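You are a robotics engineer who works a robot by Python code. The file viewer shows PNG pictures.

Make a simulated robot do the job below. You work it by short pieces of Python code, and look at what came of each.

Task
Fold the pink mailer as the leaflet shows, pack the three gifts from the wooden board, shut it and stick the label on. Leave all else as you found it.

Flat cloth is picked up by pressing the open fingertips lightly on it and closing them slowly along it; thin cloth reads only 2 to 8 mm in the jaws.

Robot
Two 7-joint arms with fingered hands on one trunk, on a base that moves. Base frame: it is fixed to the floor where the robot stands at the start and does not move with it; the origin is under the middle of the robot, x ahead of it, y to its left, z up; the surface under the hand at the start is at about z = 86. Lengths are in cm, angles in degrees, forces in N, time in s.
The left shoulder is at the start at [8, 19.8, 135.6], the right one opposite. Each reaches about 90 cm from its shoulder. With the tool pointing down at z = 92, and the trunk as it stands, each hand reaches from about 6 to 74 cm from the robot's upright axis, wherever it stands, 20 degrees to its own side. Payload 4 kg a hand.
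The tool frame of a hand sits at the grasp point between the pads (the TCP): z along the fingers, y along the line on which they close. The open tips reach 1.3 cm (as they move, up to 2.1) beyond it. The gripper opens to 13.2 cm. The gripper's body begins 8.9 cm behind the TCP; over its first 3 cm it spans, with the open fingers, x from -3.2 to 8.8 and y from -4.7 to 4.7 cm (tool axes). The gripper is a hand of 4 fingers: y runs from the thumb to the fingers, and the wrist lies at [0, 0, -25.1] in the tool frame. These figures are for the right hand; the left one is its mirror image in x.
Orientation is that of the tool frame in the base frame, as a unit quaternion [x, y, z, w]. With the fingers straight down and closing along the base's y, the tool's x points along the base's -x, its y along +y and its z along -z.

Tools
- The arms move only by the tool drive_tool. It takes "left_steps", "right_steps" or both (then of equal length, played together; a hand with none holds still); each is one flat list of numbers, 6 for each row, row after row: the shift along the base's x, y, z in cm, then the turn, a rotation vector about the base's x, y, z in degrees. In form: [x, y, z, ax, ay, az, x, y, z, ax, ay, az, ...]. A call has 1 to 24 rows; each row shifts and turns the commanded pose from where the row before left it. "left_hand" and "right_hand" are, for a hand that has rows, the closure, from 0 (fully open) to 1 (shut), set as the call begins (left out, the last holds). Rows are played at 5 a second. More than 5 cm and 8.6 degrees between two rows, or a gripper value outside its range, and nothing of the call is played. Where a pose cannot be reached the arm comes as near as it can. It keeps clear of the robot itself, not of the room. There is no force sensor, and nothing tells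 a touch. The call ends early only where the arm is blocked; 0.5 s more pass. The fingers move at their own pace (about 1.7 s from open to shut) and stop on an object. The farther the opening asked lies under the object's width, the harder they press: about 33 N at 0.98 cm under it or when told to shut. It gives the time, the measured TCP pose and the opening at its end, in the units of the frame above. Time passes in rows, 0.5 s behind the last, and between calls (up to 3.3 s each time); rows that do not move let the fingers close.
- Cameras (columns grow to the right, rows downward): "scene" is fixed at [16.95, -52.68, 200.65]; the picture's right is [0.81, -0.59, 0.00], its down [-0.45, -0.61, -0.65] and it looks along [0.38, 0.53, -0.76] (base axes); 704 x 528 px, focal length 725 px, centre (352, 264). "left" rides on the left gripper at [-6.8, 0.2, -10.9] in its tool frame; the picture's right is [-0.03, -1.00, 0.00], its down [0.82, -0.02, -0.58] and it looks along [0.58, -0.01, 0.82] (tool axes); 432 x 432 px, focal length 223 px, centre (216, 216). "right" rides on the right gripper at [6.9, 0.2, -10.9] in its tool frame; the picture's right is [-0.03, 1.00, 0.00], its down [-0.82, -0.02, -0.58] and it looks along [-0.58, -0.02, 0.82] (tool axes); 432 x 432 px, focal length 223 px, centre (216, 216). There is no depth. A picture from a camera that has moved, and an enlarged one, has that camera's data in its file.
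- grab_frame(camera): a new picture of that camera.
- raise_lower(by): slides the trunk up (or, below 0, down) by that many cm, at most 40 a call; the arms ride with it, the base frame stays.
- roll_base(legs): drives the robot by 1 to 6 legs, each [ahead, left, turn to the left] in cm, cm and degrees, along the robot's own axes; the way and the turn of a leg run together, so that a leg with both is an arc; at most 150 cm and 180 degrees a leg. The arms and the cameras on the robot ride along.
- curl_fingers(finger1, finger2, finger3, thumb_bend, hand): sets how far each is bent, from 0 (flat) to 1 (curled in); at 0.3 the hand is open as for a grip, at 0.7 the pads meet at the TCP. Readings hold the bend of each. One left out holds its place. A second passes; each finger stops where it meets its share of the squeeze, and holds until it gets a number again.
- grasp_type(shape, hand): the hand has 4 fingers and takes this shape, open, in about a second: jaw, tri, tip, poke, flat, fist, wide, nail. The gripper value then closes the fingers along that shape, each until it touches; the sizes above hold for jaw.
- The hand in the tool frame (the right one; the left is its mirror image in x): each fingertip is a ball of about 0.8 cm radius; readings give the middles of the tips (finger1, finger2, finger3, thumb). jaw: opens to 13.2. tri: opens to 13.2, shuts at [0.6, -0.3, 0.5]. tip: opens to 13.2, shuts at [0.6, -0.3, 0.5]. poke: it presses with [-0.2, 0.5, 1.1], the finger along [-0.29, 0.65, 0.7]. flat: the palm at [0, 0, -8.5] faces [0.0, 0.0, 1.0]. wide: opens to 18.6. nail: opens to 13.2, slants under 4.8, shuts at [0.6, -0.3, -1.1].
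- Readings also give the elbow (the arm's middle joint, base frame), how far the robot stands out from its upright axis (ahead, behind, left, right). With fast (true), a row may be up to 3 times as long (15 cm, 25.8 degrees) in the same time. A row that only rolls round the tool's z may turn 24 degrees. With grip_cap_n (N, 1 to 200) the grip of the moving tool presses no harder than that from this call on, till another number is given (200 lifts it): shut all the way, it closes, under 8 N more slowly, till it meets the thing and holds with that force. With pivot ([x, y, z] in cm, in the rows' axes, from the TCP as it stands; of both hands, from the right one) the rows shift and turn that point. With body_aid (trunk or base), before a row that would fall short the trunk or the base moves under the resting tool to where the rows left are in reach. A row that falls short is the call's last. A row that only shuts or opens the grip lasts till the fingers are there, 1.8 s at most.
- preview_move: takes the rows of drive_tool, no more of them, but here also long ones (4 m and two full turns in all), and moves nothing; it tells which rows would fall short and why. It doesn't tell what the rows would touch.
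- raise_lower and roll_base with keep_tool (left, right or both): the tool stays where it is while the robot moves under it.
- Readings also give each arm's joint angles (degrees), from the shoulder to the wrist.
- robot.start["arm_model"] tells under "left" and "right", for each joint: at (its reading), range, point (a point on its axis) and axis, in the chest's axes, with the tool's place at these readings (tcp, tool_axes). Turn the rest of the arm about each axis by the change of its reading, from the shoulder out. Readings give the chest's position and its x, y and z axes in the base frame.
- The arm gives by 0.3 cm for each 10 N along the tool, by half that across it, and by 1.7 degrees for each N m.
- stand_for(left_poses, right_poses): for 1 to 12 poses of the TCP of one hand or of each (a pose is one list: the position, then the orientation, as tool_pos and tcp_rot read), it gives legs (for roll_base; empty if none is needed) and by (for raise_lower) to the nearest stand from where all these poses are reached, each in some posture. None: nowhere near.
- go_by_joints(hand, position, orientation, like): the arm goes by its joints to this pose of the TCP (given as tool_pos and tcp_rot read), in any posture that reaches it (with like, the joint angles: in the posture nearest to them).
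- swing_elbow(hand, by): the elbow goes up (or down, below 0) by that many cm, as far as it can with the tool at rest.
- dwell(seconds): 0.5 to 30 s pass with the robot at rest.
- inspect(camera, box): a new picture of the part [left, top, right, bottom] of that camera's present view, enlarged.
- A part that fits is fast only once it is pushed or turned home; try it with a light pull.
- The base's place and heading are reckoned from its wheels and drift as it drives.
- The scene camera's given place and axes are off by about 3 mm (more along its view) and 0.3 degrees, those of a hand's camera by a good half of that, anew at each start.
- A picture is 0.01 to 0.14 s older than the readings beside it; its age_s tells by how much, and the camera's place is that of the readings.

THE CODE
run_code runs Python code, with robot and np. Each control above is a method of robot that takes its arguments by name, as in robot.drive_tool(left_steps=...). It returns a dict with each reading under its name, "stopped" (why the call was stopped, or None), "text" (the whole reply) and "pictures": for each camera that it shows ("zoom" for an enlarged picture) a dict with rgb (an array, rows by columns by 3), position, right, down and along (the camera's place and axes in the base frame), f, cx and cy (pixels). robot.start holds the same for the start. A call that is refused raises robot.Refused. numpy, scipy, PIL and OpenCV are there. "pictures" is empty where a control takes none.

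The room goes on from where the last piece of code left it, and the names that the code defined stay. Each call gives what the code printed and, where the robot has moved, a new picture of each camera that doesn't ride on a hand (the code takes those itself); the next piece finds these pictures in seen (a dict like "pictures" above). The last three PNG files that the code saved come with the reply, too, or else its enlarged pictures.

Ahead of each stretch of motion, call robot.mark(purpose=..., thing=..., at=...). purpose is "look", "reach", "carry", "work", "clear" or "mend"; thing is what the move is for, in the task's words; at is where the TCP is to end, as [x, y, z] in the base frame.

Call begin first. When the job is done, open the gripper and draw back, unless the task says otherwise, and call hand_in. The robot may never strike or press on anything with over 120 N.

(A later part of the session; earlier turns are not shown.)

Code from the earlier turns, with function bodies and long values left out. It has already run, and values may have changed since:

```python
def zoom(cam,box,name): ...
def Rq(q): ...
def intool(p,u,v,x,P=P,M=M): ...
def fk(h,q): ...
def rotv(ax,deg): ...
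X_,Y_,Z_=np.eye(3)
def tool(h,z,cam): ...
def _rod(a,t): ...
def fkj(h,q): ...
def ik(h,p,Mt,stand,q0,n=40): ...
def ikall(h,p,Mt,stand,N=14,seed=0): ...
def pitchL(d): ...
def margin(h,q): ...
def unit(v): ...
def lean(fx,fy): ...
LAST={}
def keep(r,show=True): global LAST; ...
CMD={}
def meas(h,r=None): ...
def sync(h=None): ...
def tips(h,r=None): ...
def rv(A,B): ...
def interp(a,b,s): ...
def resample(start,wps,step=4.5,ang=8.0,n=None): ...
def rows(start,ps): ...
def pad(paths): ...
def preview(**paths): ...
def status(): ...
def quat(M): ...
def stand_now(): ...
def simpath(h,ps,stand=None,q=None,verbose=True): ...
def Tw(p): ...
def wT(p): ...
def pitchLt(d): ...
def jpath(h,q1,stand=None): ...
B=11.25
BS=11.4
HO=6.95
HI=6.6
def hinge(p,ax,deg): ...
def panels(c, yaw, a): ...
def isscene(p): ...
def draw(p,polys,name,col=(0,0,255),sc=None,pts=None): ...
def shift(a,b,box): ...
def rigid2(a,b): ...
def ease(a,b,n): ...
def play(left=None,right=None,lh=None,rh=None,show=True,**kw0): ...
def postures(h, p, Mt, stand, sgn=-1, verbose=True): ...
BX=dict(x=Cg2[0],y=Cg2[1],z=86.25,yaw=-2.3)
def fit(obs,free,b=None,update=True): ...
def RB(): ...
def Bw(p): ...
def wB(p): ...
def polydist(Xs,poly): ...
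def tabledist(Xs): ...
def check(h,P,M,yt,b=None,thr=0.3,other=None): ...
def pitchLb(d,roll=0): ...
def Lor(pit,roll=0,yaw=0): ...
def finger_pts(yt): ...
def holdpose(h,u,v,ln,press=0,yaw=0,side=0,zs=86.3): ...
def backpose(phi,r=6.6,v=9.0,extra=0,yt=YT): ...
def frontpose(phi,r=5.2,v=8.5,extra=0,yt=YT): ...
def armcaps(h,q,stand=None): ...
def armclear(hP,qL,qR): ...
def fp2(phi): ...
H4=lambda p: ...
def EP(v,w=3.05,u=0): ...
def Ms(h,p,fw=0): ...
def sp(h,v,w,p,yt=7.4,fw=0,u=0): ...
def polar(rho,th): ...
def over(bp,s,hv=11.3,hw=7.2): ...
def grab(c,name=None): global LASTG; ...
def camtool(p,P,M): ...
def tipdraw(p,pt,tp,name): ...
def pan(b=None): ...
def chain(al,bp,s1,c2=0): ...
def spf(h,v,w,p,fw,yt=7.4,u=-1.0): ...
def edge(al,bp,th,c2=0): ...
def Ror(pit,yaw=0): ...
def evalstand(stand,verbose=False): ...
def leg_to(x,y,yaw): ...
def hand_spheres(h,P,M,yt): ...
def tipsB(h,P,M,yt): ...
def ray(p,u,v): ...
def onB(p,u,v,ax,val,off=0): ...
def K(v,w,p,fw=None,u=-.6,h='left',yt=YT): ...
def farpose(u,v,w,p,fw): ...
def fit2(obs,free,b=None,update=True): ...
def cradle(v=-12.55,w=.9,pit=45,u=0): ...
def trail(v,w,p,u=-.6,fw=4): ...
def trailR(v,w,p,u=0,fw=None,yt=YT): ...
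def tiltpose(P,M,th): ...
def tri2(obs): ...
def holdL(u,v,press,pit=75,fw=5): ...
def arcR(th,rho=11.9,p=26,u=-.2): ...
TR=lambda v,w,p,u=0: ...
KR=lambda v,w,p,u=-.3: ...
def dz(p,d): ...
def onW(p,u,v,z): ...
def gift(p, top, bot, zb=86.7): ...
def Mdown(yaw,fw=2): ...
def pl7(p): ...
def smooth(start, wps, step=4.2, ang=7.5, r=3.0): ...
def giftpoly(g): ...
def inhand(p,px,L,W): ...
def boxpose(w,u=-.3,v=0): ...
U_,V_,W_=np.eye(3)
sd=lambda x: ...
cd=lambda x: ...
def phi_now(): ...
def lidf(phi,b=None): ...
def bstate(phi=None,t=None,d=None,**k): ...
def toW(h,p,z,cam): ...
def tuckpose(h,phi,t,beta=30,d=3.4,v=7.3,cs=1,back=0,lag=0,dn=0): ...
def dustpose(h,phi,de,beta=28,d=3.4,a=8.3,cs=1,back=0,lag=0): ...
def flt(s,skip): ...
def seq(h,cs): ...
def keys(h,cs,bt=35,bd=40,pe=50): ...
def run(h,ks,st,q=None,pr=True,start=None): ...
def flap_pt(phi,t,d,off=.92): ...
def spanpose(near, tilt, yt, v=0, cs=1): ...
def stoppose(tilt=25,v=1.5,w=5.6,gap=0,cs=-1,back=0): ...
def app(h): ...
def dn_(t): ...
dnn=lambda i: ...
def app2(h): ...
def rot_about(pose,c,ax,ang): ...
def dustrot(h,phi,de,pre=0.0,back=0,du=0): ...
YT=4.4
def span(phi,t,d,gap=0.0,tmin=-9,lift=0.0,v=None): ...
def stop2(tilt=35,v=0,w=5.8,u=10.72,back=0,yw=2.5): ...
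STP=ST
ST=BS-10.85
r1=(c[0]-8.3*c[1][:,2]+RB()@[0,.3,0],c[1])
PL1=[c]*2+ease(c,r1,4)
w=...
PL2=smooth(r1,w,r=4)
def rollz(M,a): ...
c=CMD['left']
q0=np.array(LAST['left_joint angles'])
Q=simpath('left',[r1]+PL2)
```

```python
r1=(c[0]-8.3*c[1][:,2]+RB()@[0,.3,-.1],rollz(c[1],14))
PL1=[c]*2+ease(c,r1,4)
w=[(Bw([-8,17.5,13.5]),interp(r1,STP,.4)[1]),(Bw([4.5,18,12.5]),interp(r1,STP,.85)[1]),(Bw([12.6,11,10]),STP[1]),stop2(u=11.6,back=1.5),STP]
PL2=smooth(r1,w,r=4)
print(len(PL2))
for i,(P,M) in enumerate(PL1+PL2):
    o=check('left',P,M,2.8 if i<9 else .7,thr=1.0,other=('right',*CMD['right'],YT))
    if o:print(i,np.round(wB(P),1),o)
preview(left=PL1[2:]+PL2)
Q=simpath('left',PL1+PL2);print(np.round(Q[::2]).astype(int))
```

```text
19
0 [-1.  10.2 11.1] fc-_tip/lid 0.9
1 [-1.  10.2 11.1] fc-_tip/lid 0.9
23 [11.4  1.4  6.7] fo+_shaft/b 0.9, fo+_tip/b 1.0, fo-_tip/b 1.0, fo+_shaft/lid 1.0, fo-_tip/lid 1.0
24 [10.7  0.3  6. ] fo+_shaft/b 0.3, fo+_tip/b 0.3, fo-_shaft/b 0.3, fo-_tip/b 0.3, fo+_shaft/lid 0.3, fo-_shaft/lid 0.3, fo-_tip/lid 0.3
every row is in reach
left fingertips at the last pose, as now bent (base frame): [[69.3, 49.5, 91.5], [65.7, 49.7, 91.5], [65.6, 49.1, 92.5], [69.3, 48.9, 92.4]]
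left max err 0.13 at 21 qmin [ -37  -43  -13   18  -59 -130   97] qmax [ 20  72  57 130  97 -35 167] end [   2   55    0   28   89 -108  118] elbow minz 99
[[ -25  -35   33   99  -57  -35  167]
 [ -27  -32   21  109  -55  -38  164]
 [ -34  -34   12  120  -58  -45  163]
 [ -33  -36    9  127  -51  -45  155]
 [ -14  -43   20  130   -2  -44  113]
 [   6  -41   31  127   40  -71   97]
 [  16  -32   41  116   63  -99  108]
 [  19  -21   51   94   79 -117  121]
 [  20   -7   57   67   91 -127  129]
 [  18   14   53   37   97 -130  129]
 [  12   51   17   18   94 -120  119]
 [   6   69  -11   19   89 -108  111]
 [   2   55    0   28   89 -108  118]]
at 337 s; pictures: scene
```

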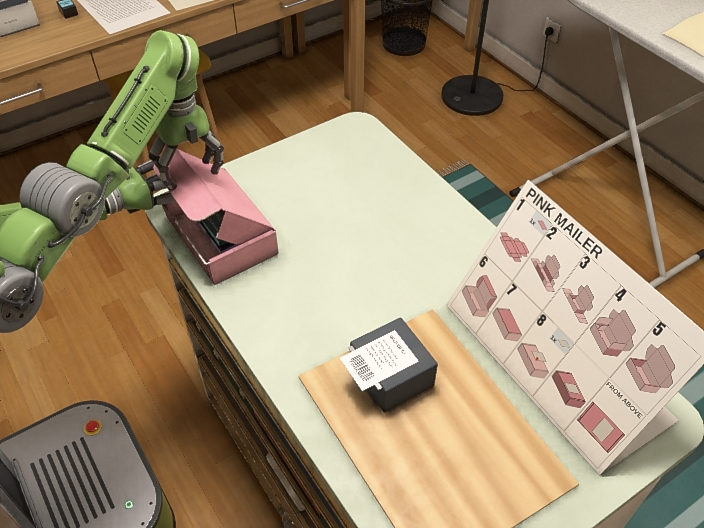

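```python
robot.mark(purpose='clear',thing='left dust flap',at=[float(x) for x in r1[0]])
play(left=PL1,lh=.7)
pr=grab('right');pl=grab('left');zs=zoom('scene',[140,90,320,300],'z0.png')
draw(pl,pan(),'l1.png');draw(pr,pan(),'r1.png');draw(zs,pan(),'z1.png',pts=tips('right'))
```

```text
t 339.4 stopped None
  left [47.94 60.45 98.15] dev [-0.15  0.26  0.05] rot dev [-0.12  0.11 -0.13] w 3.87 q [-37 -53  38 107 -66 -47 170]
  right [ 54.63  52.39 104.32] dev [-0.07  0.13  0.  ] rot dev [-0.06  0.08  0.17] w 7.17 q [ -27   21   75   18   71 -159   96]
at 339 s; pictures: scene, l1.png, r1.png, z1.png
```

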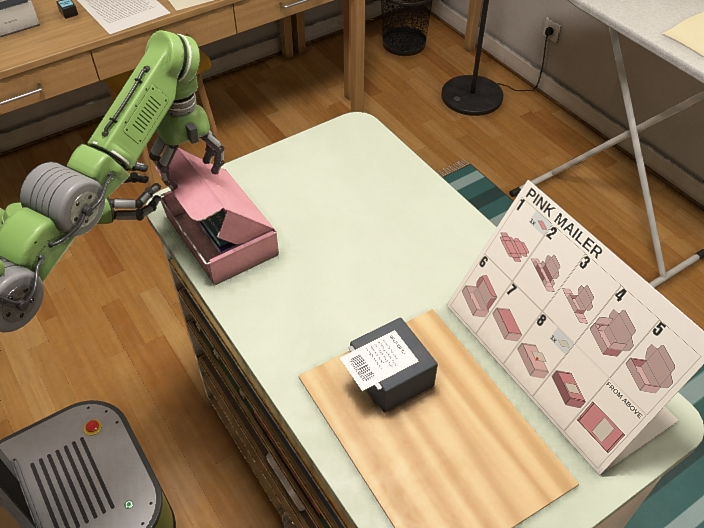

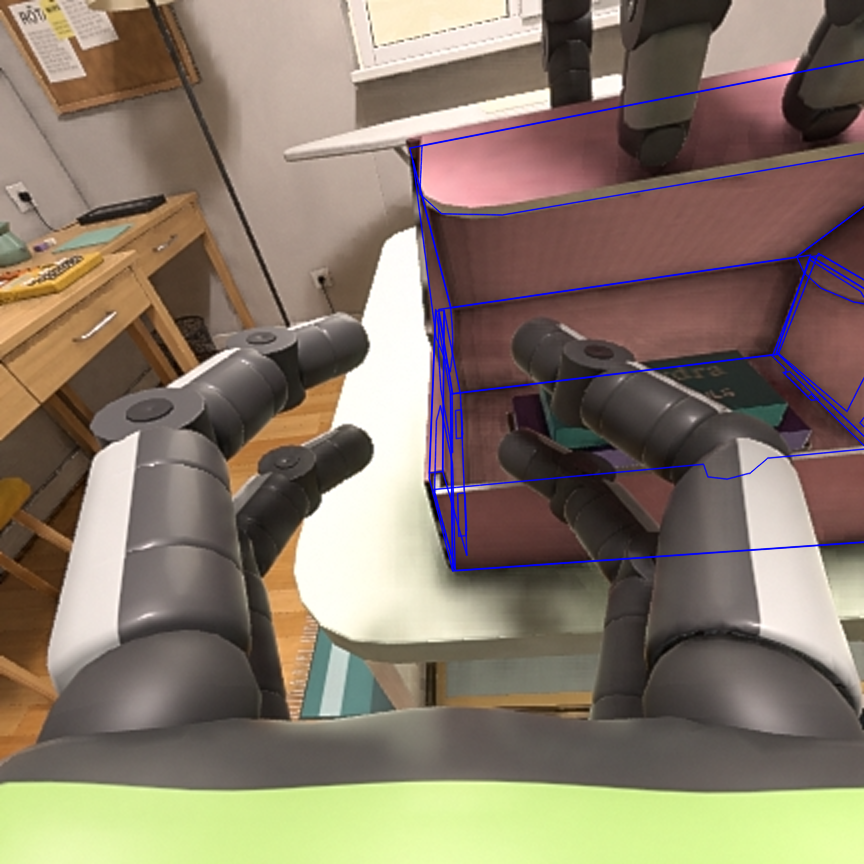

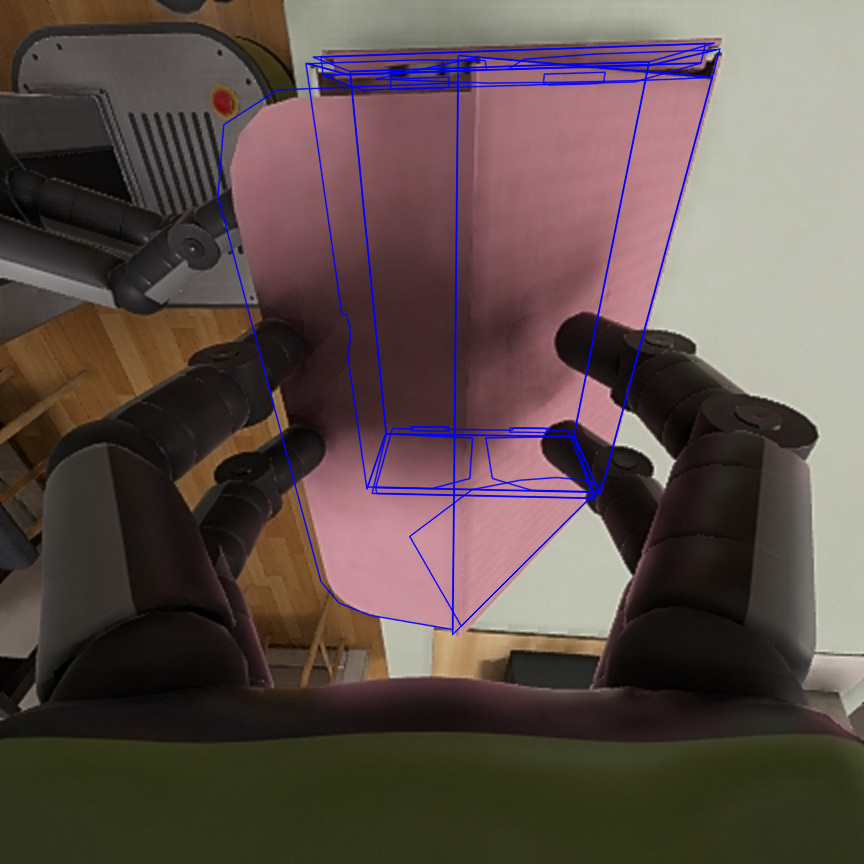

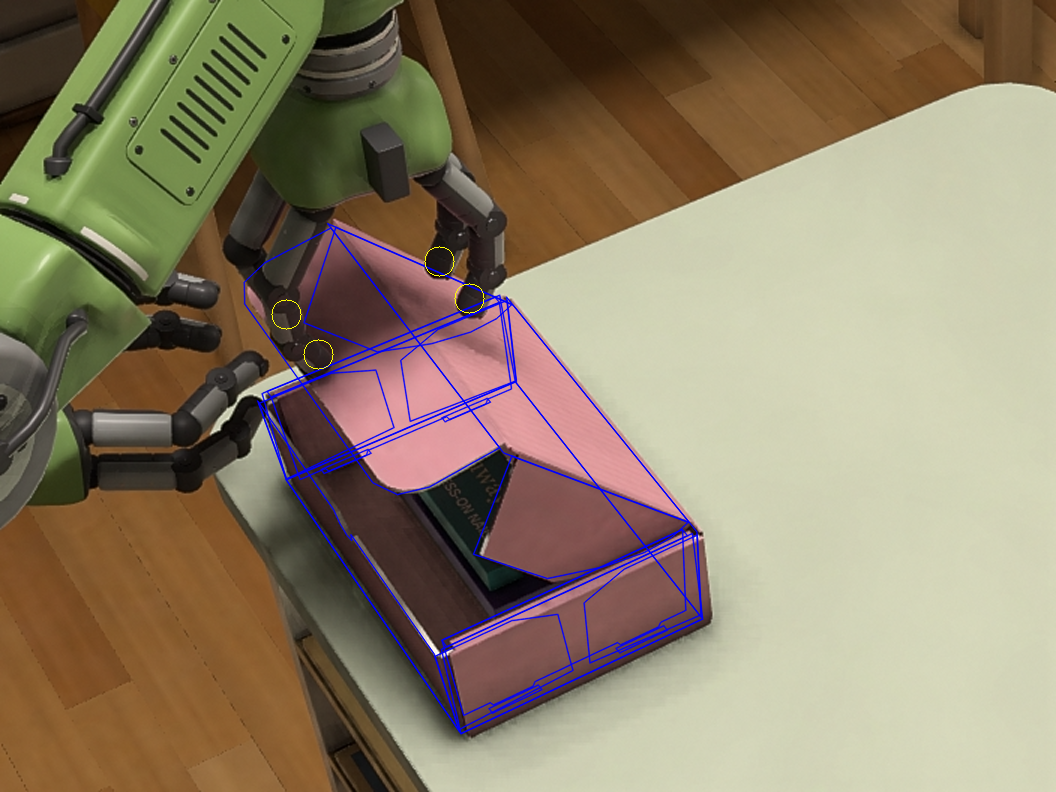

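```python
robot.mark(purpose='reach',thing='rear wall of the mailer, to steady it',at=[float(x) for x in STP[0]])
play(left=PL2,lh=1)
print(np.round([wB(x) for x in tips('left')],2))
pr=grab('right');pl=grab('left');zs=zoom('scene',[140,90,320,300],'z0.png')
BX.update(bstate(phi=49.5,t=61))
draw(pl,pan(),'l1.png');draw(pr,pan(),'r1.png');draw(zs,pan(),'z1.png',pts=tips('left'))
```

```text
STOPPED stopped in row 6 (left hand): the arm was blocked (arm near the robot's body); the commanded pose is now the measured one
t 342.0 stopped stopped in row 6 (left hand): the arm was blocked (arm near the robot's body); the commanded pose is now the measured one
  left [49.17 65.02 99.23] dev [0. 0. 0.] rot dev [0. 0. 0.] w 0.0 q [  0 -68  62 109  26 -46  91]
  right [ 54.49  52.47 104.33] dev [-0.21  0.21  0.01] rot dev [-0.14  0.    0.25] w 7.15 q [ -27   21   75   18   71 -159   96]
Traceback (most recent call last):
  File "code206", line 2, in <module>
    play(left=PL2,lh=1)
    ~~~~^^^^^^^^^^^^^^^
  File "code33", line 19, in play
    status();raise RuntimeError('stopped')
             ^^^^^^^^^^^^^^^^^^^^^^^^^^^^^
RuntimeError: stopped
at 342 s; pictures: scene
```

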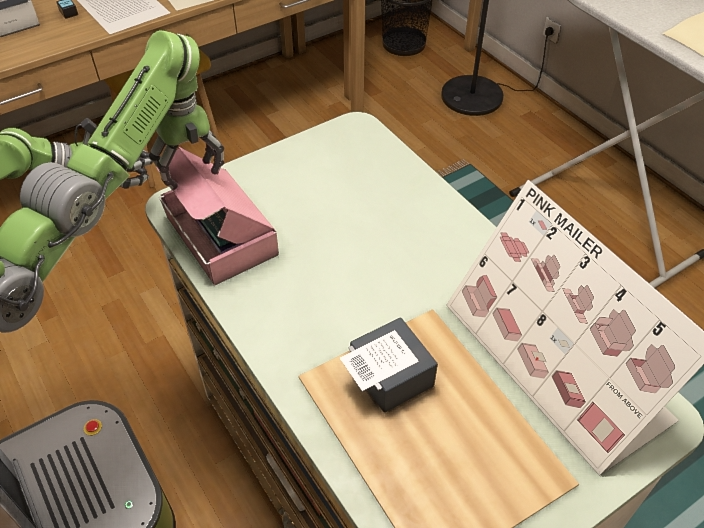

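```python
print(LAST['left_elbow'],LAST['left_joint angles'],stand_now(),np.round(wB(CMD['left'][0]),1),RB().T@CMD['left'][1][:,2])
c=CMD['left']
w=[(Bw([-2,19,13.5]),interp(c,STP,.25)[1]),(Bw([5.5,18,12.5]),interp(c,STP,.75)[1]),(Bw([12.6,11,10]),STP[1]),stop2(u=11.6,back=1.5),STP]
PL2=smooth(c,w,r=4)
print(len(PL2))
for i,(P,M) in enumerate(PL2):
    o=check('left',P,M,.7,thr=1.0,other=('right',*CMD['right'],YT))
    if o:print(i,np.round(wB(P),1),o)
preview(left=PL2)
Q=simpath('left',PL2);print(np.round(Q[::2]).astype(int))
```

```text
[-3.55, 71.4, 107.09] [-0.2, -67.7, 61.6, 108.8, 25.9, -46.5, 91.2] (1.28, 51.64, -2.8, 130.72) [-8.4 15.  13. ] [ 0.88 -0.16 -0.44]
15
13 [11.4  1.4  6.7] fo+_shaft/b 0.9, fo+_tip/b 1.0, fo-_tip/b 1.0, fo+_shaft/lid 1.0, fo-_tip/lid 1.0
14 [10.7  0.3  6. ] fo+_shaft/b 0.3, fo+_tip/b 0.3, fo-_shaft/b 0.3, fo-_tip/b 0.3, fo+_shaft/lid 0.3, fo-_shaft/lid 0.3, fo-_tip/lid 0.3
every row is in reach
left fingertips at the last pose, as now bent (base frame): [[69.3, 49.6, 90.8], [65.7, 49.5, 91.2], [65.7, 48.7, 92.5], [69.4, 48.6, 92.2]]
left max err 0.14 at 11 qmin [   2  -57  -13   16   34 -122   92] qmax [ 19  72  69 111  92 -59 121] end [   2   56   -2   29   89 -108  118] elbow minz 104
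[[   4  -57   55  111   34  -59   92]
 [  15  -40   61   97   57  -88  100]
 [  18  -26   67   77   72 -106  110]
 [  19  -10   69   53   83 -117  118]
 [  17   13   61   28   90 -122  121]
 [  12   50   20   16   92 -119  118]
 [   6   69  -11   19   89 -108  111]
 [   2   56   -2   29   89 -108  118]]
at 342 s; pictures: scene
```

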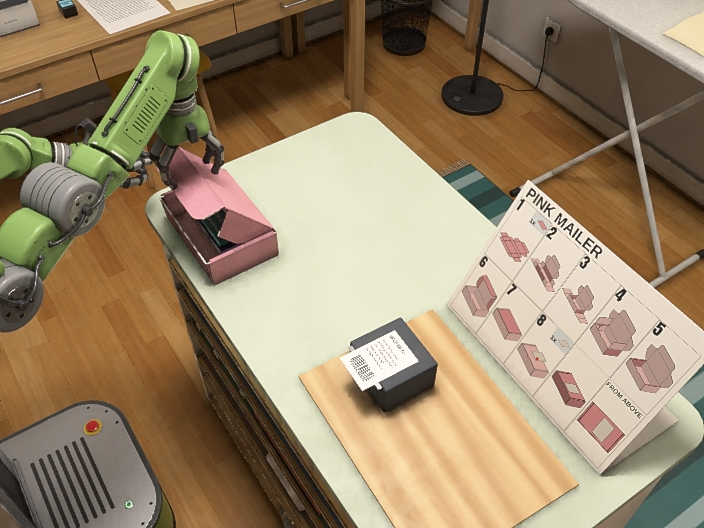

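```python
robot.mark(purpose='reach',thing='rear wall of the mailer, to steady it',at=[float(x) for x in STP[0]])
play(left=PL2)
print(np.round([wB(x) for x in tips('left')],2))
pr=grab('right');pl=grab('left');zs=zoom('scene',[140,90,320,300],'z0.png')
BX.update(bstate(phi=49.5,t=61))
draw(pl,pan(),'l1.png');draw(pr,pan(),'r1.png');draw(zs,pan(),'z1.png',pts=tips('left'))
```

```text
STOPPED stopped in row 3 (left hand): the arm was blocked (arm near the robot's body); the commanded pose is now the measured one
t 343.9 stopped stopped in row 3 (left hand): the arm was blocked (arm near the robot's body); the commanded pose is now the measured one
  left [49.87 65.42 99.2 ] dev [0. 0. 0.] rot dev [0. 0. 0.] w 0.0 q [  3 -66  63 106  32 -51  88]
  right [ 54.47  52.46 104.34] dev [-0.23  0.2   0.02] rot dev [-0.14  0.    0.25] w 7.2 q [ -27   21   74   19   71 -159   96]
Traceback (most recent call last):
  File "code208", line 2, in <module>
    play(left=PL2)
    ~~~~^^^^^^^^^^
  File "code33", line 19, in play
    status();raise RuntimeError('stopped')
             ^^^^^^^^^^^^^^^^^^^^^^^^^^^^^
RuntimeError: stopped
at 344 s; pictures: scene
```

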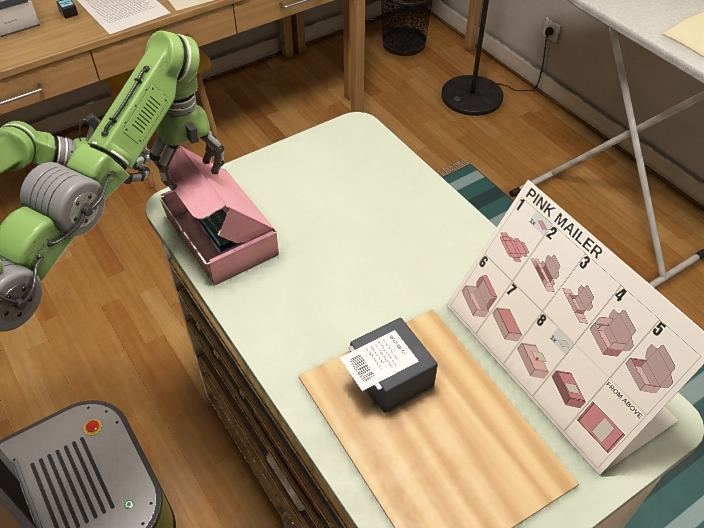

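```python
print(LAST['text'])
c=CMD['left'];q=np.array(LAST['left_joint angles'])
print(np.round(ik('left',*c,stand_now(),q,8)[2],1))
cB=wB(c[0]);print(cB,RB().T@c[1])
M1=rotv(RB()[:,1],8)@rotv(Z_,8)@c[1]
a1=(Bw([-1.5,17.2,14.0]),M1)
w=[a1,(Bw([6.5,17.5,13.0]),interp(a1,STP,.4)[1]),(Bw([12.2,12,10.5]),interp(a1,STP,.92)[1]),stop2(u=11.6,back=1.5),STP]
PL2=smooth(c,w,r=3)
qq=q
for i,(P,M) in enumerate(PL2):
    qq,e,pp=ik('left',P,M,stand_now(),qq,20)
    print(i,np.round(wB(P),1),np.round(qq).astype(int),'j3',np.round(pp[2]),'j4',np.round(pp[3]),check('left',P,M,.7,thr=1.0,other=('right',*CMD['right'],YT)))
preview(left=PL2)
```

```text
clock: 343.9
left_tool_pos: [49.87, 65.42, 99.2]
left_tcp_rot: [0.064, 0.854, -0.093, 0.508]
left_width: 0.0
left_shape: jaw
left_bend: [0.71, 0.71, 0.72, 0.7]
left_fingertips: [[-1.86, 0.71, 0.47], [1.77, 0.48, 0.48], [1.79, -0.44, 0.44], [-1.91, -0.2, 0.37]]
left_joint angles: [3.1, -66.1, 63.4, 106.0, 32.4, -50.6, 88.1]
left_elbow: [-2.04, 70.74, 107.44]
right_tool_pos: [54.47, 52.46, 104.34]
right_tcp_rot: [0.721, 0.692, -0.019, -0.018]
right_width: 7.2
right_shape: jaw
right_bend: [0.49, 0.48, 0.48, 0.48]
right_fingertips: [[1.8, 4.28, 0.53], [-1.7, 4.35, 0.55], [-1.83, -4.54, 0.51], [1.85, -4.4, 0.46]]
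right_joint angles: [-26.6, 20.6, 74.2, 19.1, 70.7, -158.6, 96.0]
right_elbow: [29.04, 40.2, 120.49]
left joints allow a turn about the tool's z of: [270.0, -80.0]
trunk travel left (down, up): [-72.1, 11.9]
robot x, y, heading: [1.29, 51.64, -2.8]
stands out: [60.4, 27.5, 27.5, 28.8]
chest position: [1.48, 51.61, 131.18]
chest axes: [[0.9988, -0.05, -0.0007], [0.05, 0.9988, -0.0007], [0.0008, 0.0007, 1.0]]
stopped in row 3 (left hand): the arm was blocked (arm near the robot's body); the commanded pose is now the measured one
[[ 10.1  71.  141.2]
 [ 10.1  71.  131.2]
 [ -5.2  71.  124.3]
 [ -2.2  71.1 107.4]
 [  8.2  71.1 106.1]
 [ 28.4  71.  110.9]
 [ 34.4  69.5 107.7]]
[-7.69 15.43 12.95] [[-0.48  0.16  0.86]
 [-0.01  0.98 -0.18]
 [-0.88 -0.09 -0.47]]
0 [-5.9 15.9 13.3] [  1 -56  59 107  28 -59  99] j3 [ -4.  71. 122.] j4 [  1.  71. 105.] 
1 [-2.5 16.8 13.7] [  1 -47  62 101  27 -71 110] j3 [ -2.  72. 120.] j4 [  6.  71. 104.] 
2 [ 0.4 17.2 13.7] [  4 -38  66  91  36 -83 113] j3 [ -0.  71. 118.] j4 [ 11.  71. 105.] 
3 [ 2.5 17.3 13.5] [  7 -30  68  81  46 -91 114] j3 [  2.  70. 117.] j4 [ 15.  71. 106.] 
4 [ 4.4 17.3 13.2] [ 10 -22  69  70  55 -98 116] j3 [  4.  70. 116.] j4 [ 19.  72. 107.] 
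5 [ 6.1 17.  12.9] [  12  -13   69   59   63 -103  117] j3 [  6.  70. 115.] j4 [ 22.  73. 108.] 
6 [ 7.4 16.4 12.5] [  12   -5   68   48   69 -107  118] j3 [  9.  71. 114.] j4 [ 25.  74. 110.] 
7 [ 8.6 15.5 12.1] [  13    4   64   38   74 -110  119] j3 [ 11.  71. 114.] j4 [ 28.  74. 112.] 
8 [ 9.7 14.5 11.6] [  13   15   59   28   79 -112  119] j3 [ 14.  72. 115.] j4 [ 31.  75. 114.] 
9 [10.8 13.3 11.1] [  12   27   48   20   84 -114  119] j3 [ 18.  72. 116.] j4 [ 35.  75. 115.] 
10 [11.7 11.5 10.4] [  11   42   30   17   88 -115  118] j3 [ 21.  73. 119.] j4 [ 38.  75. 117.] 
11 [12.   8.1  9.1] [   9   52   14   17   89 -113  116] j3 [ 23.  72. 121.] j4 [ 40.  74. 118.] 
12 [11.8  4.3  7.8] [   5   57    5   19   89 -109  114] j3 [ 24.  72. 122.] j4 [ 41.  72. 117.] 
13 [11.4  1.4  6.7] [   3   62   -4   20   88 -105  112] j3 [ 25.  71. 123.] j4 [ 41.  71. 117.] fo+_shaft/b 1.0, fo+_tip/b 1.0, fo-_tip/b 1.0, fo+_shaft/lid 1.0, fo-_tip/lid 1.0
14 [10.7  0.3  6. ] [   2   56    1   24   89 -106  115] j3 [ 24.  71. 122.] j4 [ 40.  71. 115.] fo+_shaft/b 0.3, fo+_tip/b 0.3, fo-_shaft/b 0.3, fo-_tip/b 0.3, fo+_shaft/lid 0.3, fo-_shaft/lid 0.3, fo-_tip/lid 0.3
every row is in reach
left fingertips at the last pose, as now bent (base frame): [[69.4, 49.3, 91.3], [65.8, 49.5, 91.5], [65.8, 49.0, 92.2], [69.5, 48.9, 92.1]]
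at 344 s; pictures: scene
```

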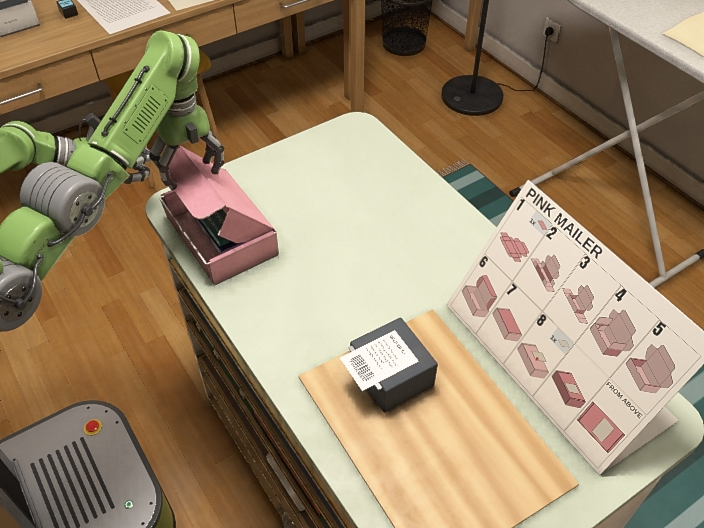

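```python
M1=rotv(RB()[:,1],8)@rotv(Z_,10)@c[1]
a1=(Bw([-2.5,16.4,14.0]),M1)
a2=(Bw([7.5,16.6,13.2]),interp(a1,STP,.15)[1])
w=[a1,a2,(Bw([12.3,12.5,10.8]),interp(a1,STP,.88)[1]),stop2(u=11.6,back=1.5),STP]
PL2=smooth(c,w,r=3)
qq=q
for i,(P,M) in enumerate(PL2):
    qq,e,pp=ik('left',P,M,stand_now(),qq,20)
    print(i,np.round(wB(P),1),np.round(qq).astype(int),'j3',np.round(pp[2]),'j4',np.round(pp[3]),check('left',P,M,.7,thr=1.0,other=('right',*CMD['right'],YT)))
preview(left=PL2)
```

```text
0 [-6.3 15.7 13.2] [  0 -57  58 108  27 -59 100] j3 [ -4.  72. 122.] j4 [ -0.  72. 105.] 
1 [-3.5 16.2 13.7] [ -3 -49  60 104  21 -69 114] j3 [ -2.  72. 120.] j4 [  4.  72. 104.] 
2 [ 0.2 16.4 13.8] [ -2 -39  62  95  25 -78 118] j3 [ -0.  72. 118.] j4 [ 10.  71. 104.] 
3 [ 4.2 16.5 13.5] [  1 -29  64  84  32 -82 117] j3 [  2.  71. 117.] j4 [ 14.  71. 105.] 
4 [ 6.8 16.2 13.1] [  4 -21  65  73  41 -87 117] j3 [  4.  71. 116.] j4 [ 18.  71. 106.] 
5 [ 8.1 15.8 12.8] [  6 -14  65  65  49 -93 117] j3 [  6.  71. 115.] j4 [ 21.  72. 107.] 
6 [ 8.9 15.3 12.4] [  8  -8  65  56  57 -98 118] j3 [  8.  71. 115.] j4 [ 24.  72. 109.] 
7 [ 9.7 14.7 12.1] [   9   -1   64   47   64 -102  119] j3 [ 10.  71. 114.] j4 [ 27.  73. 110.] 
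8 [10.3 14.2 11.8] [  10    7   61   38   71 -106  119] j3 [ 12.  71. 115.] j4 [ 29.  74. 112.] 
9 [10.9 13.5 11.4] [  11   16   56   29   76 -109  119] j3 [ 15.  72. 115.] j4 [ 32.  74. 114.] 
10 [11.5 12.7 11. ] [  11   27   48   22   82 -111  118] j3 [ 18.  72. 116.] j4 [ 35.  75. 115.] 
11 [12.  11.3 10.4] [  11   39   33   17   86 -113  118] j3 [ 21.  73. 118.] j4 [ 38.  75. 117.] 
12 [12.   7.8  9.1] [   8   48   20   18   88 -112  116] j3 [ 23.  72. 120.] j4 [ 39.  74. 117.] 
13 [11.8  4.3  7.9] [   5   54    9   19   88 -109  115] j3 [ 24.  72. 121.] j4 [ 40.  72. 117.] 
14 [11.4  1.4  6.7] [   3   62   -3   19   88 -105  112] j3 [ 25.  71. 123.] j4 [ 41.  71. 117.] fo+_shaft/b 0.9, fo+_tip/b 1.0, fo-_tip/b 1.0, fo+_shaft/lid 1.0, fo-_tip/lid 1.0
15 [10.7  0.3  6. ] [   2   55    1   23   89 -106  115] j3 [ 24.  71. 122.] j4 [ 40.  71. 116.] fo+_shaft/b 0.3, fo+_tip/b 0.3, fo-_shaft/b 0.3, fo-_tip/b 0.3, fo+_shaft/lid 0.3, fo-_shaft/lid 0.3, fo-_tip/lid 0.3
every row is in reach
left fingertips at the last pose, as now bent (base frame): [[69.4, 49.3, 91.3], [65.8, 49.5, 91.5], [65.8, 49.0, 92.2], [69.5, 48.9, 92.1]]
at 344 s; pictures: scene
```

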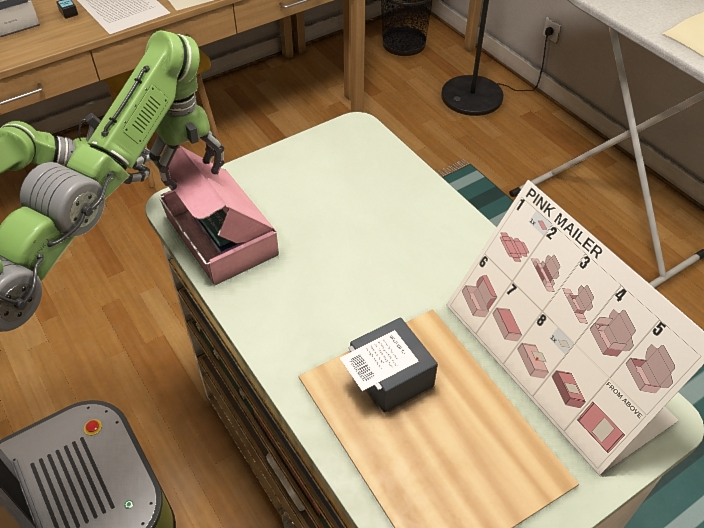

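```python
robot.mark(purpose='reach',thing='rear wall of the mailer, to steady it',at=[float(x) for x in STP[0]])
PL3=[interp(c,PL2[0],.4),PL2[0],interp(PL2[0],PL2[1],.65),interp(PL2[1],PL2[2],.35)]+PL2[2:]
play(left=PL3)
print(np.round([wB(x) for x in tips('left')],2))
pr=grab('right');pl=grab('left');zs=zoom('scene',[140,90,320,300],'z0.png')
BX.update(bstate(phi=49.5,t=61))
draw(pl,pan(),'l1.png');draw(pr,pan(),'r1.png');draw(zs,pan(),'z1.png',pts=tips('left'))
```

```text
t 348.8 stopped None
  left [67.44 49.53 92.16] dev [-0.15  0.03 -0.12] rot dev [ 0.12 -0.12 -0.15] w 0.0 q [   2   53   16    5   86 -101  107]
  right [ 54.49  52.42 104.37] dev [-0.21  0.16  0.05] rot dev [-0.06  0.08  0.25] w 7.2 q [ -27   20   74   20   70 -158   96]
[[12.43  0.32  5.02]
 [ 8.8   0.29  5.27]
 [ 8.78 -0.2   6.05]
 [12.48 -0.12  5.83]]
at 349 s; pictures: scene, l1.png, r1.png, z1.png
```

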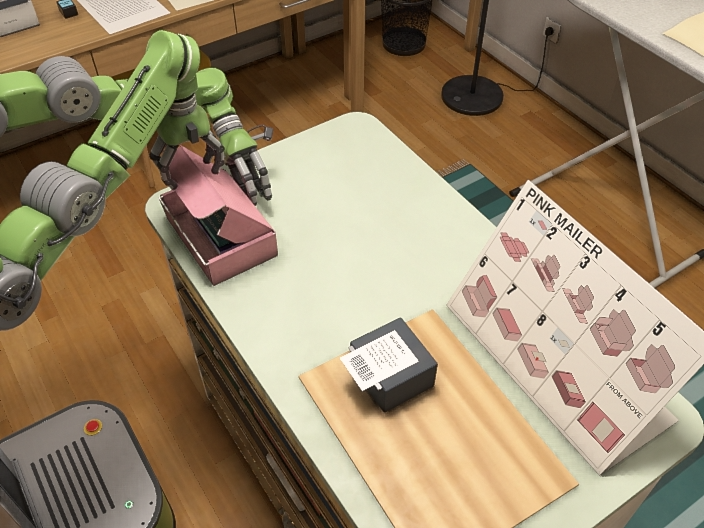

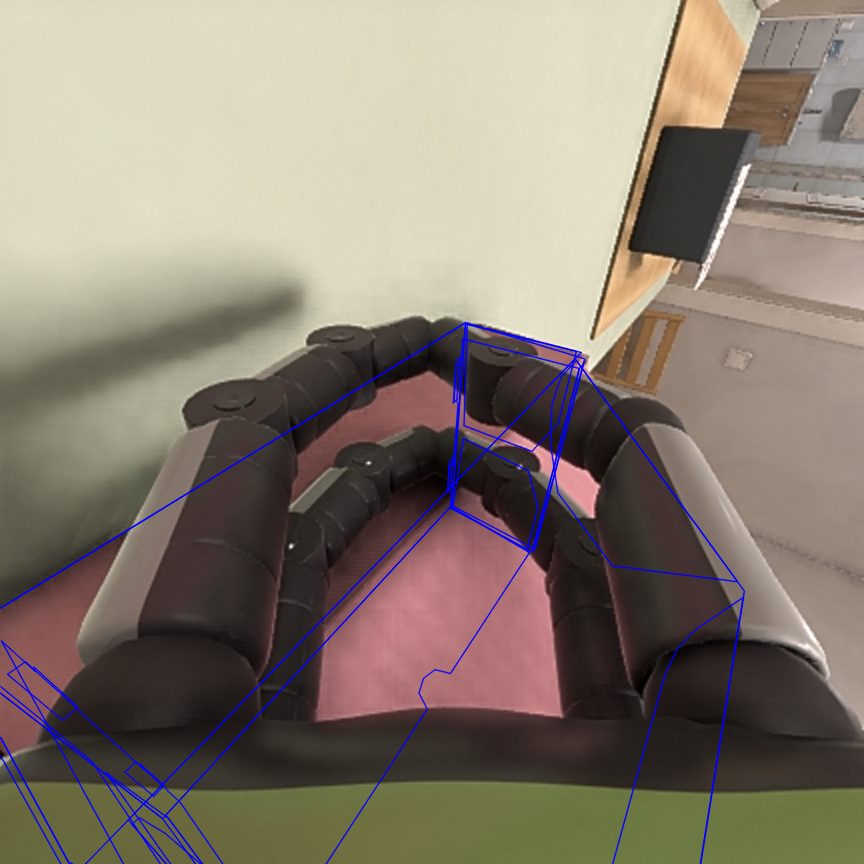

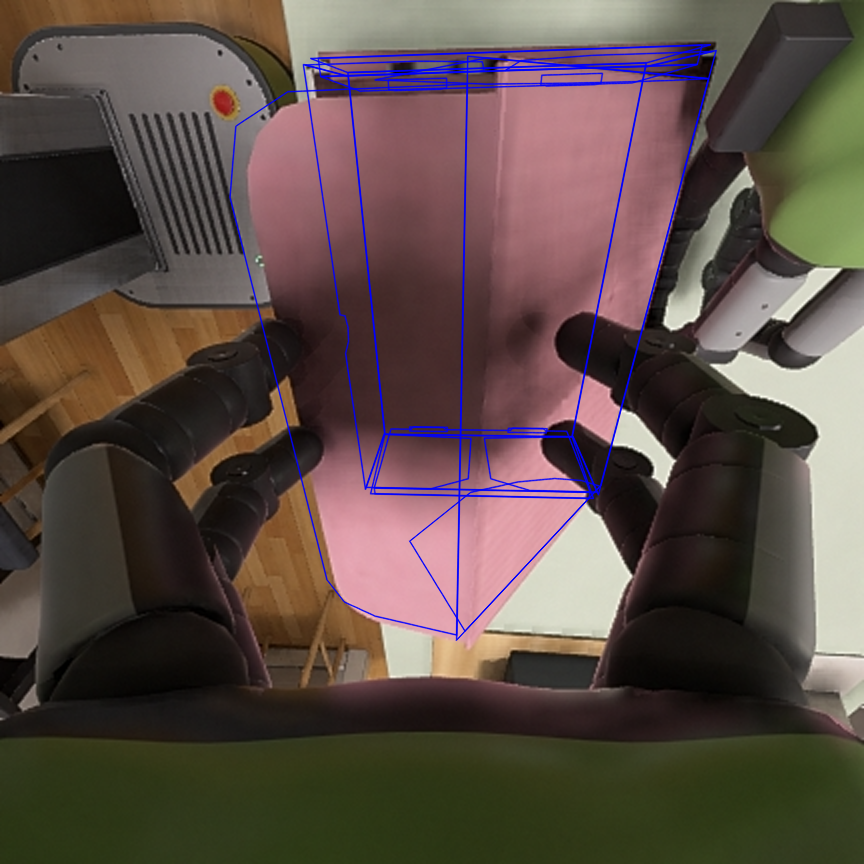

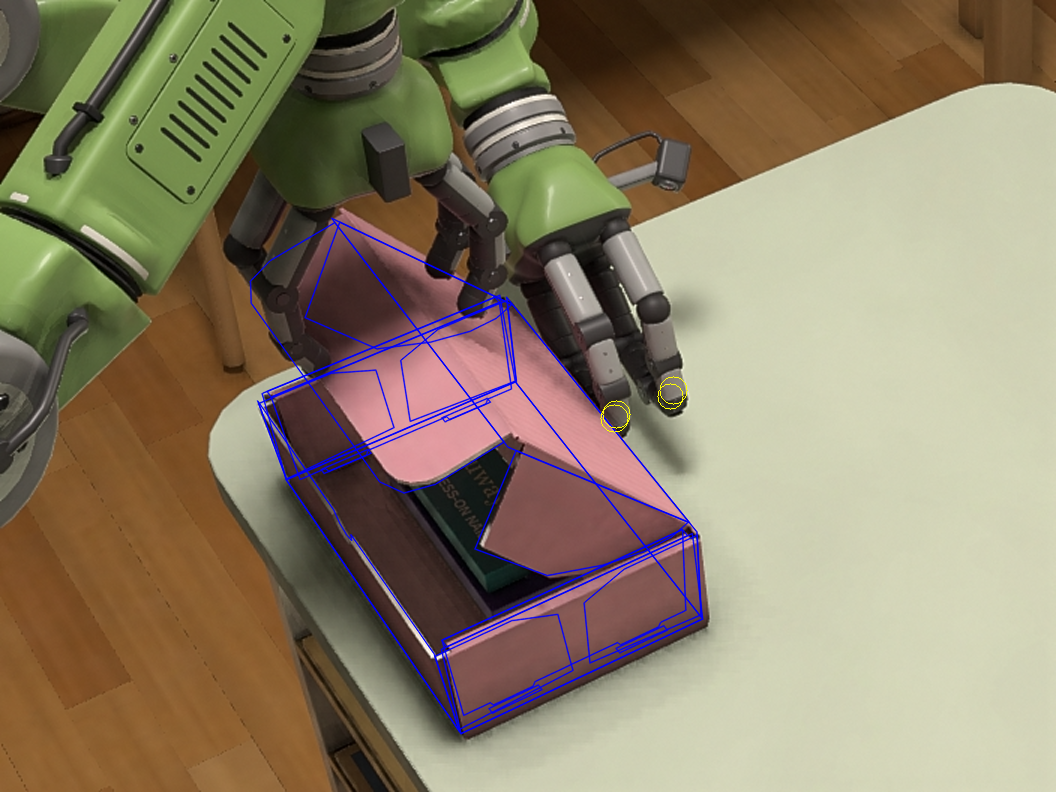

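```python
obs=[(pr,'lid',2,503,60,2),(pr,'lid',1,470,648,2),(pr,'t',(3,4),250,190,2),(pr,'t',(3,4),330,590,2),(zs,'lid',1,520,437,1.5),(zs,'lid',2,341,208,1.5),(zs,'f',1,438,659,1.5),(zs,'f',7,264,404,1.5),(pr,'lid',3,712,78,2)]
b=fit2(obs,['x','y','yaw','lid','t'],update=False);print('phi',180-b['b']-b['lid'])
assert abs(b['x']-56.85)<.6 and abs(b['yaw']+2.6)<2.5
BX.update(x=.5*(b['x']+56.85),yaw=.5*(b['yaw']+BX['yaw']),lid=b['lid'],t=b['t'])
KS=[(52,71,5.4),(49,74,5.1),(46,77,5.0),(43,80.5,4.95),(40,84.5,4.9),(37.5,89,4.8),(35,94,4.7),(33,99,4.5),(31,104,4.3),(29.5,107,4.1),(29,108,4.0)]
PF=[]
for i,k in enumerate(KS):
    p,tl,g=span(*k,tmin=[-5,-7,-8][min(i,2)]);PF.append(p);print(k,np.round(wB(p[0]),1),'tilt %.1f gap %.1f'%(tl,g),flt(check('right',*p,YT,b=bstate(phi=k[0],t=k[1]),thr=.5,other=('left',*CMD['left'],.6)),['tip/lid','tip/t']))
t_=robot.preview_move(right_steps=rows(CMD['right'],PF))['text'];print(t_)
if 'every row is in reach' in t_:
    robot.mark(purpose='work',thing='front tuck flap and lid',at=[float(x) for x in PF[-1][0]])
    play(right=PF)
    pr=grab('right');pl=grab('left');zs=zoom('scene',[140,110,320,300],'z0.png')
    BX.update(bstate(phi=29,t=103))
    draw(pr,pan(),'r1.png');draw(zs,pan(),'z1.png',pts=tips('right'))
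```

```text
{'x': 57.02, 'y': 49.56, 'yaw': -2.67, 'lid': 41.03, 't': 63.8} res mm [-0.3 -0.8  0.1  1.1  1.2 -4.8 -0.3  0.3  0.3  0.4 -0.1 -1.8 -0.8 -1.1  0.6  2.6]
phi 51.89512232688181
(52, 71, 5.4) [-2.   2.5 17.3] tilt -5.0 gap 0.7 
(49, 74, 5.1) [-2.2  2.5 16.2] tilt -7.0 gap 0.3 
(46, 77, 5.0) [-2.5  2.5 15.3] tilt -6.6 gap -0.0 
(43, 80.5, 4.95) [-2.8  2.5 14.5] tilt -3.1 gap 0.0 
(40, 84.5, 4.9) [-2.9  2.5 13.7] tilt 0.4 gap -0.0 
(37.5, 89, 4.8) [-2.9  2.5 13. ] tilt 2.9 gap -0.0 
(35, 94, 4.7) [-2.8  2.5 12.3] tilt 5.1 gap 0.0 
(33, 99, 4.5) [-2.6  2.5 11.8] tilt 5.8 gap 0.0 
(31, 104, 4.3) [-2.3  2.5 11.3] tilt 6.2 gap 0.0 
(29.5, 107, 4.1) [-2.2  2.5 11. ] tilt 6.0 gap 0.0 
(29, 108, 4.0) [-2.1  2.5 10.9] tilt 5.7 gap -0.0 
every row is in reach
right fingertips at the last pose, as now bent (base frame): [[59.3, 53.9, 97.1], [59.3, 50.3, 97.0], [50.5, 50.7, 96.2], [50.7, 54.4, 96.2]]
t 351.5 stopped None
  left [67.41 49.51 92.21] dev [-0.18  0.01 -0.07] rot dev [ 0.12 -0.18 -0.25] w 0.0 q [   2   54   14    6   86 -101  107]
  right [54.61 52.42 97.23] dev [-0.35  0.17  0.1 ] rot dev [0.12 0.17 0.2 ] w 7.28 q [ -29    6   68   39   49 -138   79]
at 351 s; pictures: scene, z0.png, r1.png, z1.png
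```

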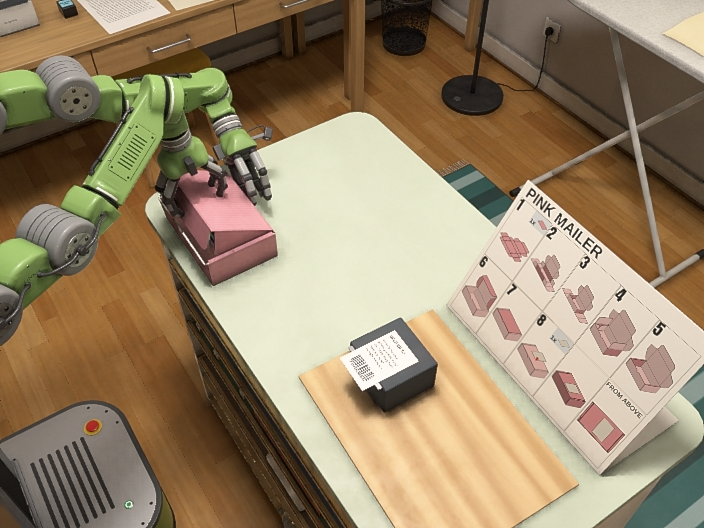

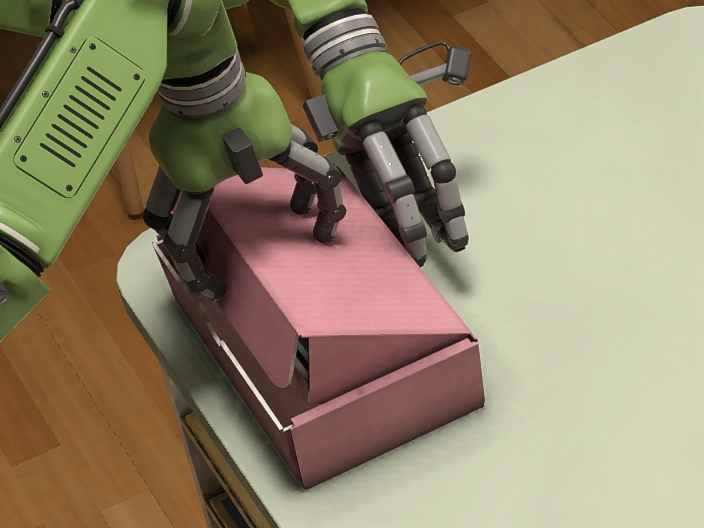

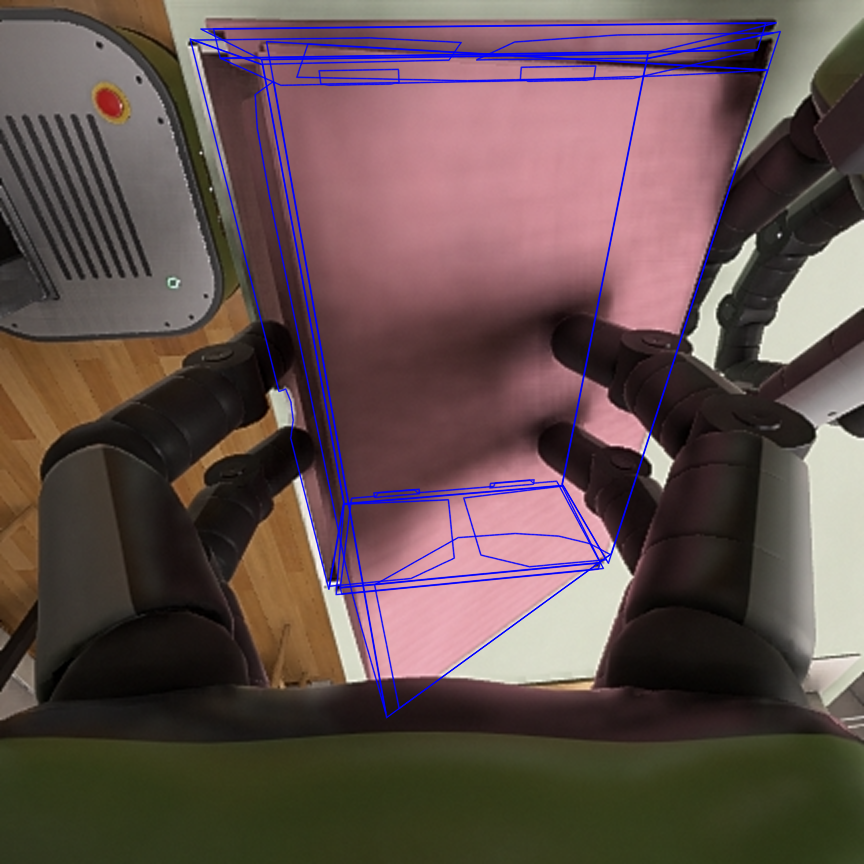

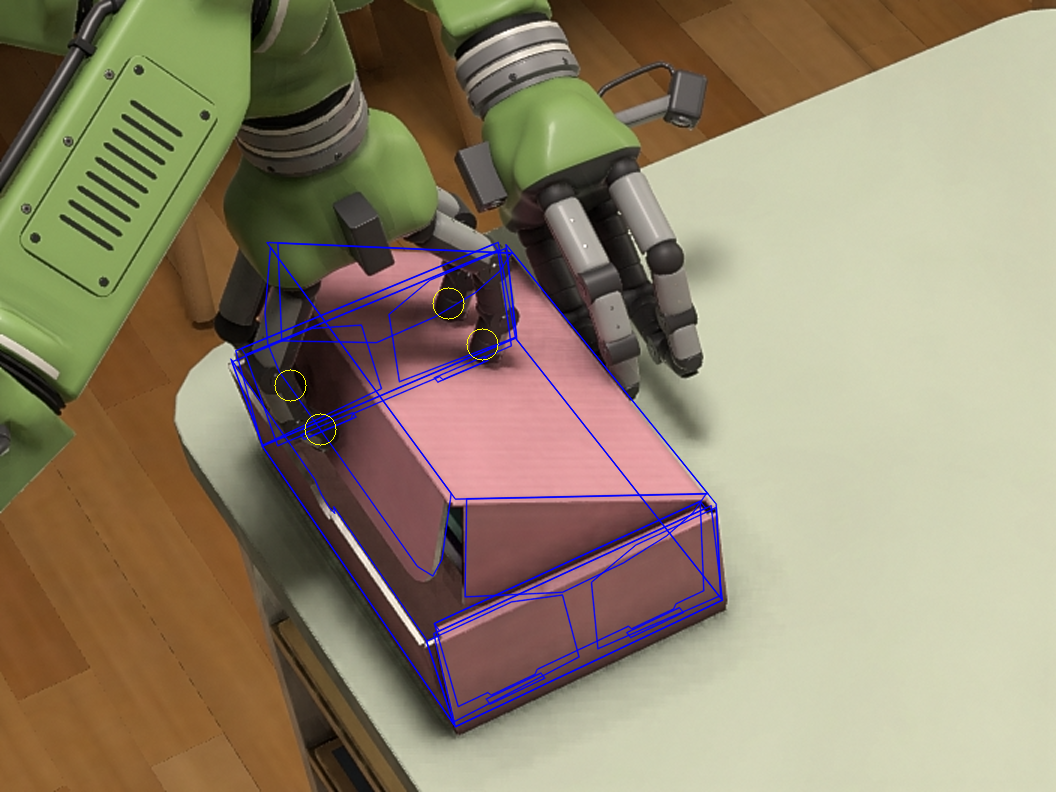

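```python
KS=[(27,108,3.8),(24.5,108,3.55),(22,107,3.3),(19.7,106,3.05),(18.5,105,2.95)]
PF=[span(*k)[0] for k in KS]
for k,p in zip(KS,PF): print(k,np.round(wB(p[0]),1),flt(check('right',*p,YT,b=bstate(phi=k[0],t=k[1]),thr=.9,other=('left',*CMD['left'],.6)),['/lid','/t ']))
robot.mark(purpose='work',thing='lid, tuck flap into the box',at=[float(x) for x in PF[-1][0]])
play(right=PF)
pr=grab('right');zs=zoom('scene',[140,110,320,300],'z0.png')
BX.update(bstate(phi=18,t=101))
draw(pr,pan(),'r1.png');draw(zs,pan(),'z1.png',pts=tips('right'));print(np.round([wB(x) for x in tips('right')],2))
```

```text
(27, 108, 3.8) [-2.2  2.5 10.6] 
(24.5, 108, 3.55) [-2.3  2.5 10.3] 
(22, 107, 3.3) [-2.4  2.5 10. ] 
(19.7, 106, 3.05) [-2.5  2.5  9.7] 
(18.5, 105, 2.95) [-2.6  2.5  9.6] 
t 353.0 stopped None
  left [67.39 49.5  92.21] dev [-0.2   0.   -0.07] rot dev [ 0.12 -0.12 -0.15] w 0.0 q [   2   54   14    6   86 -101  107]
  right [54.39 52.48 96.12] dev [-0.03  0.21  0.31] rot dev [ 0.06 -0.9   0.45] w 6.95 q [ -30    1   67   46   44 -133   77]
[[ 1.6   4.53 10.03]
 [ 1.64  0.92 10.1 ]
 [-6.84  0.87  8.69]
 [-6.87  4.49  8.66]]
at 353 s; pictures: scene, z0.png, r1.png, z1.png
```

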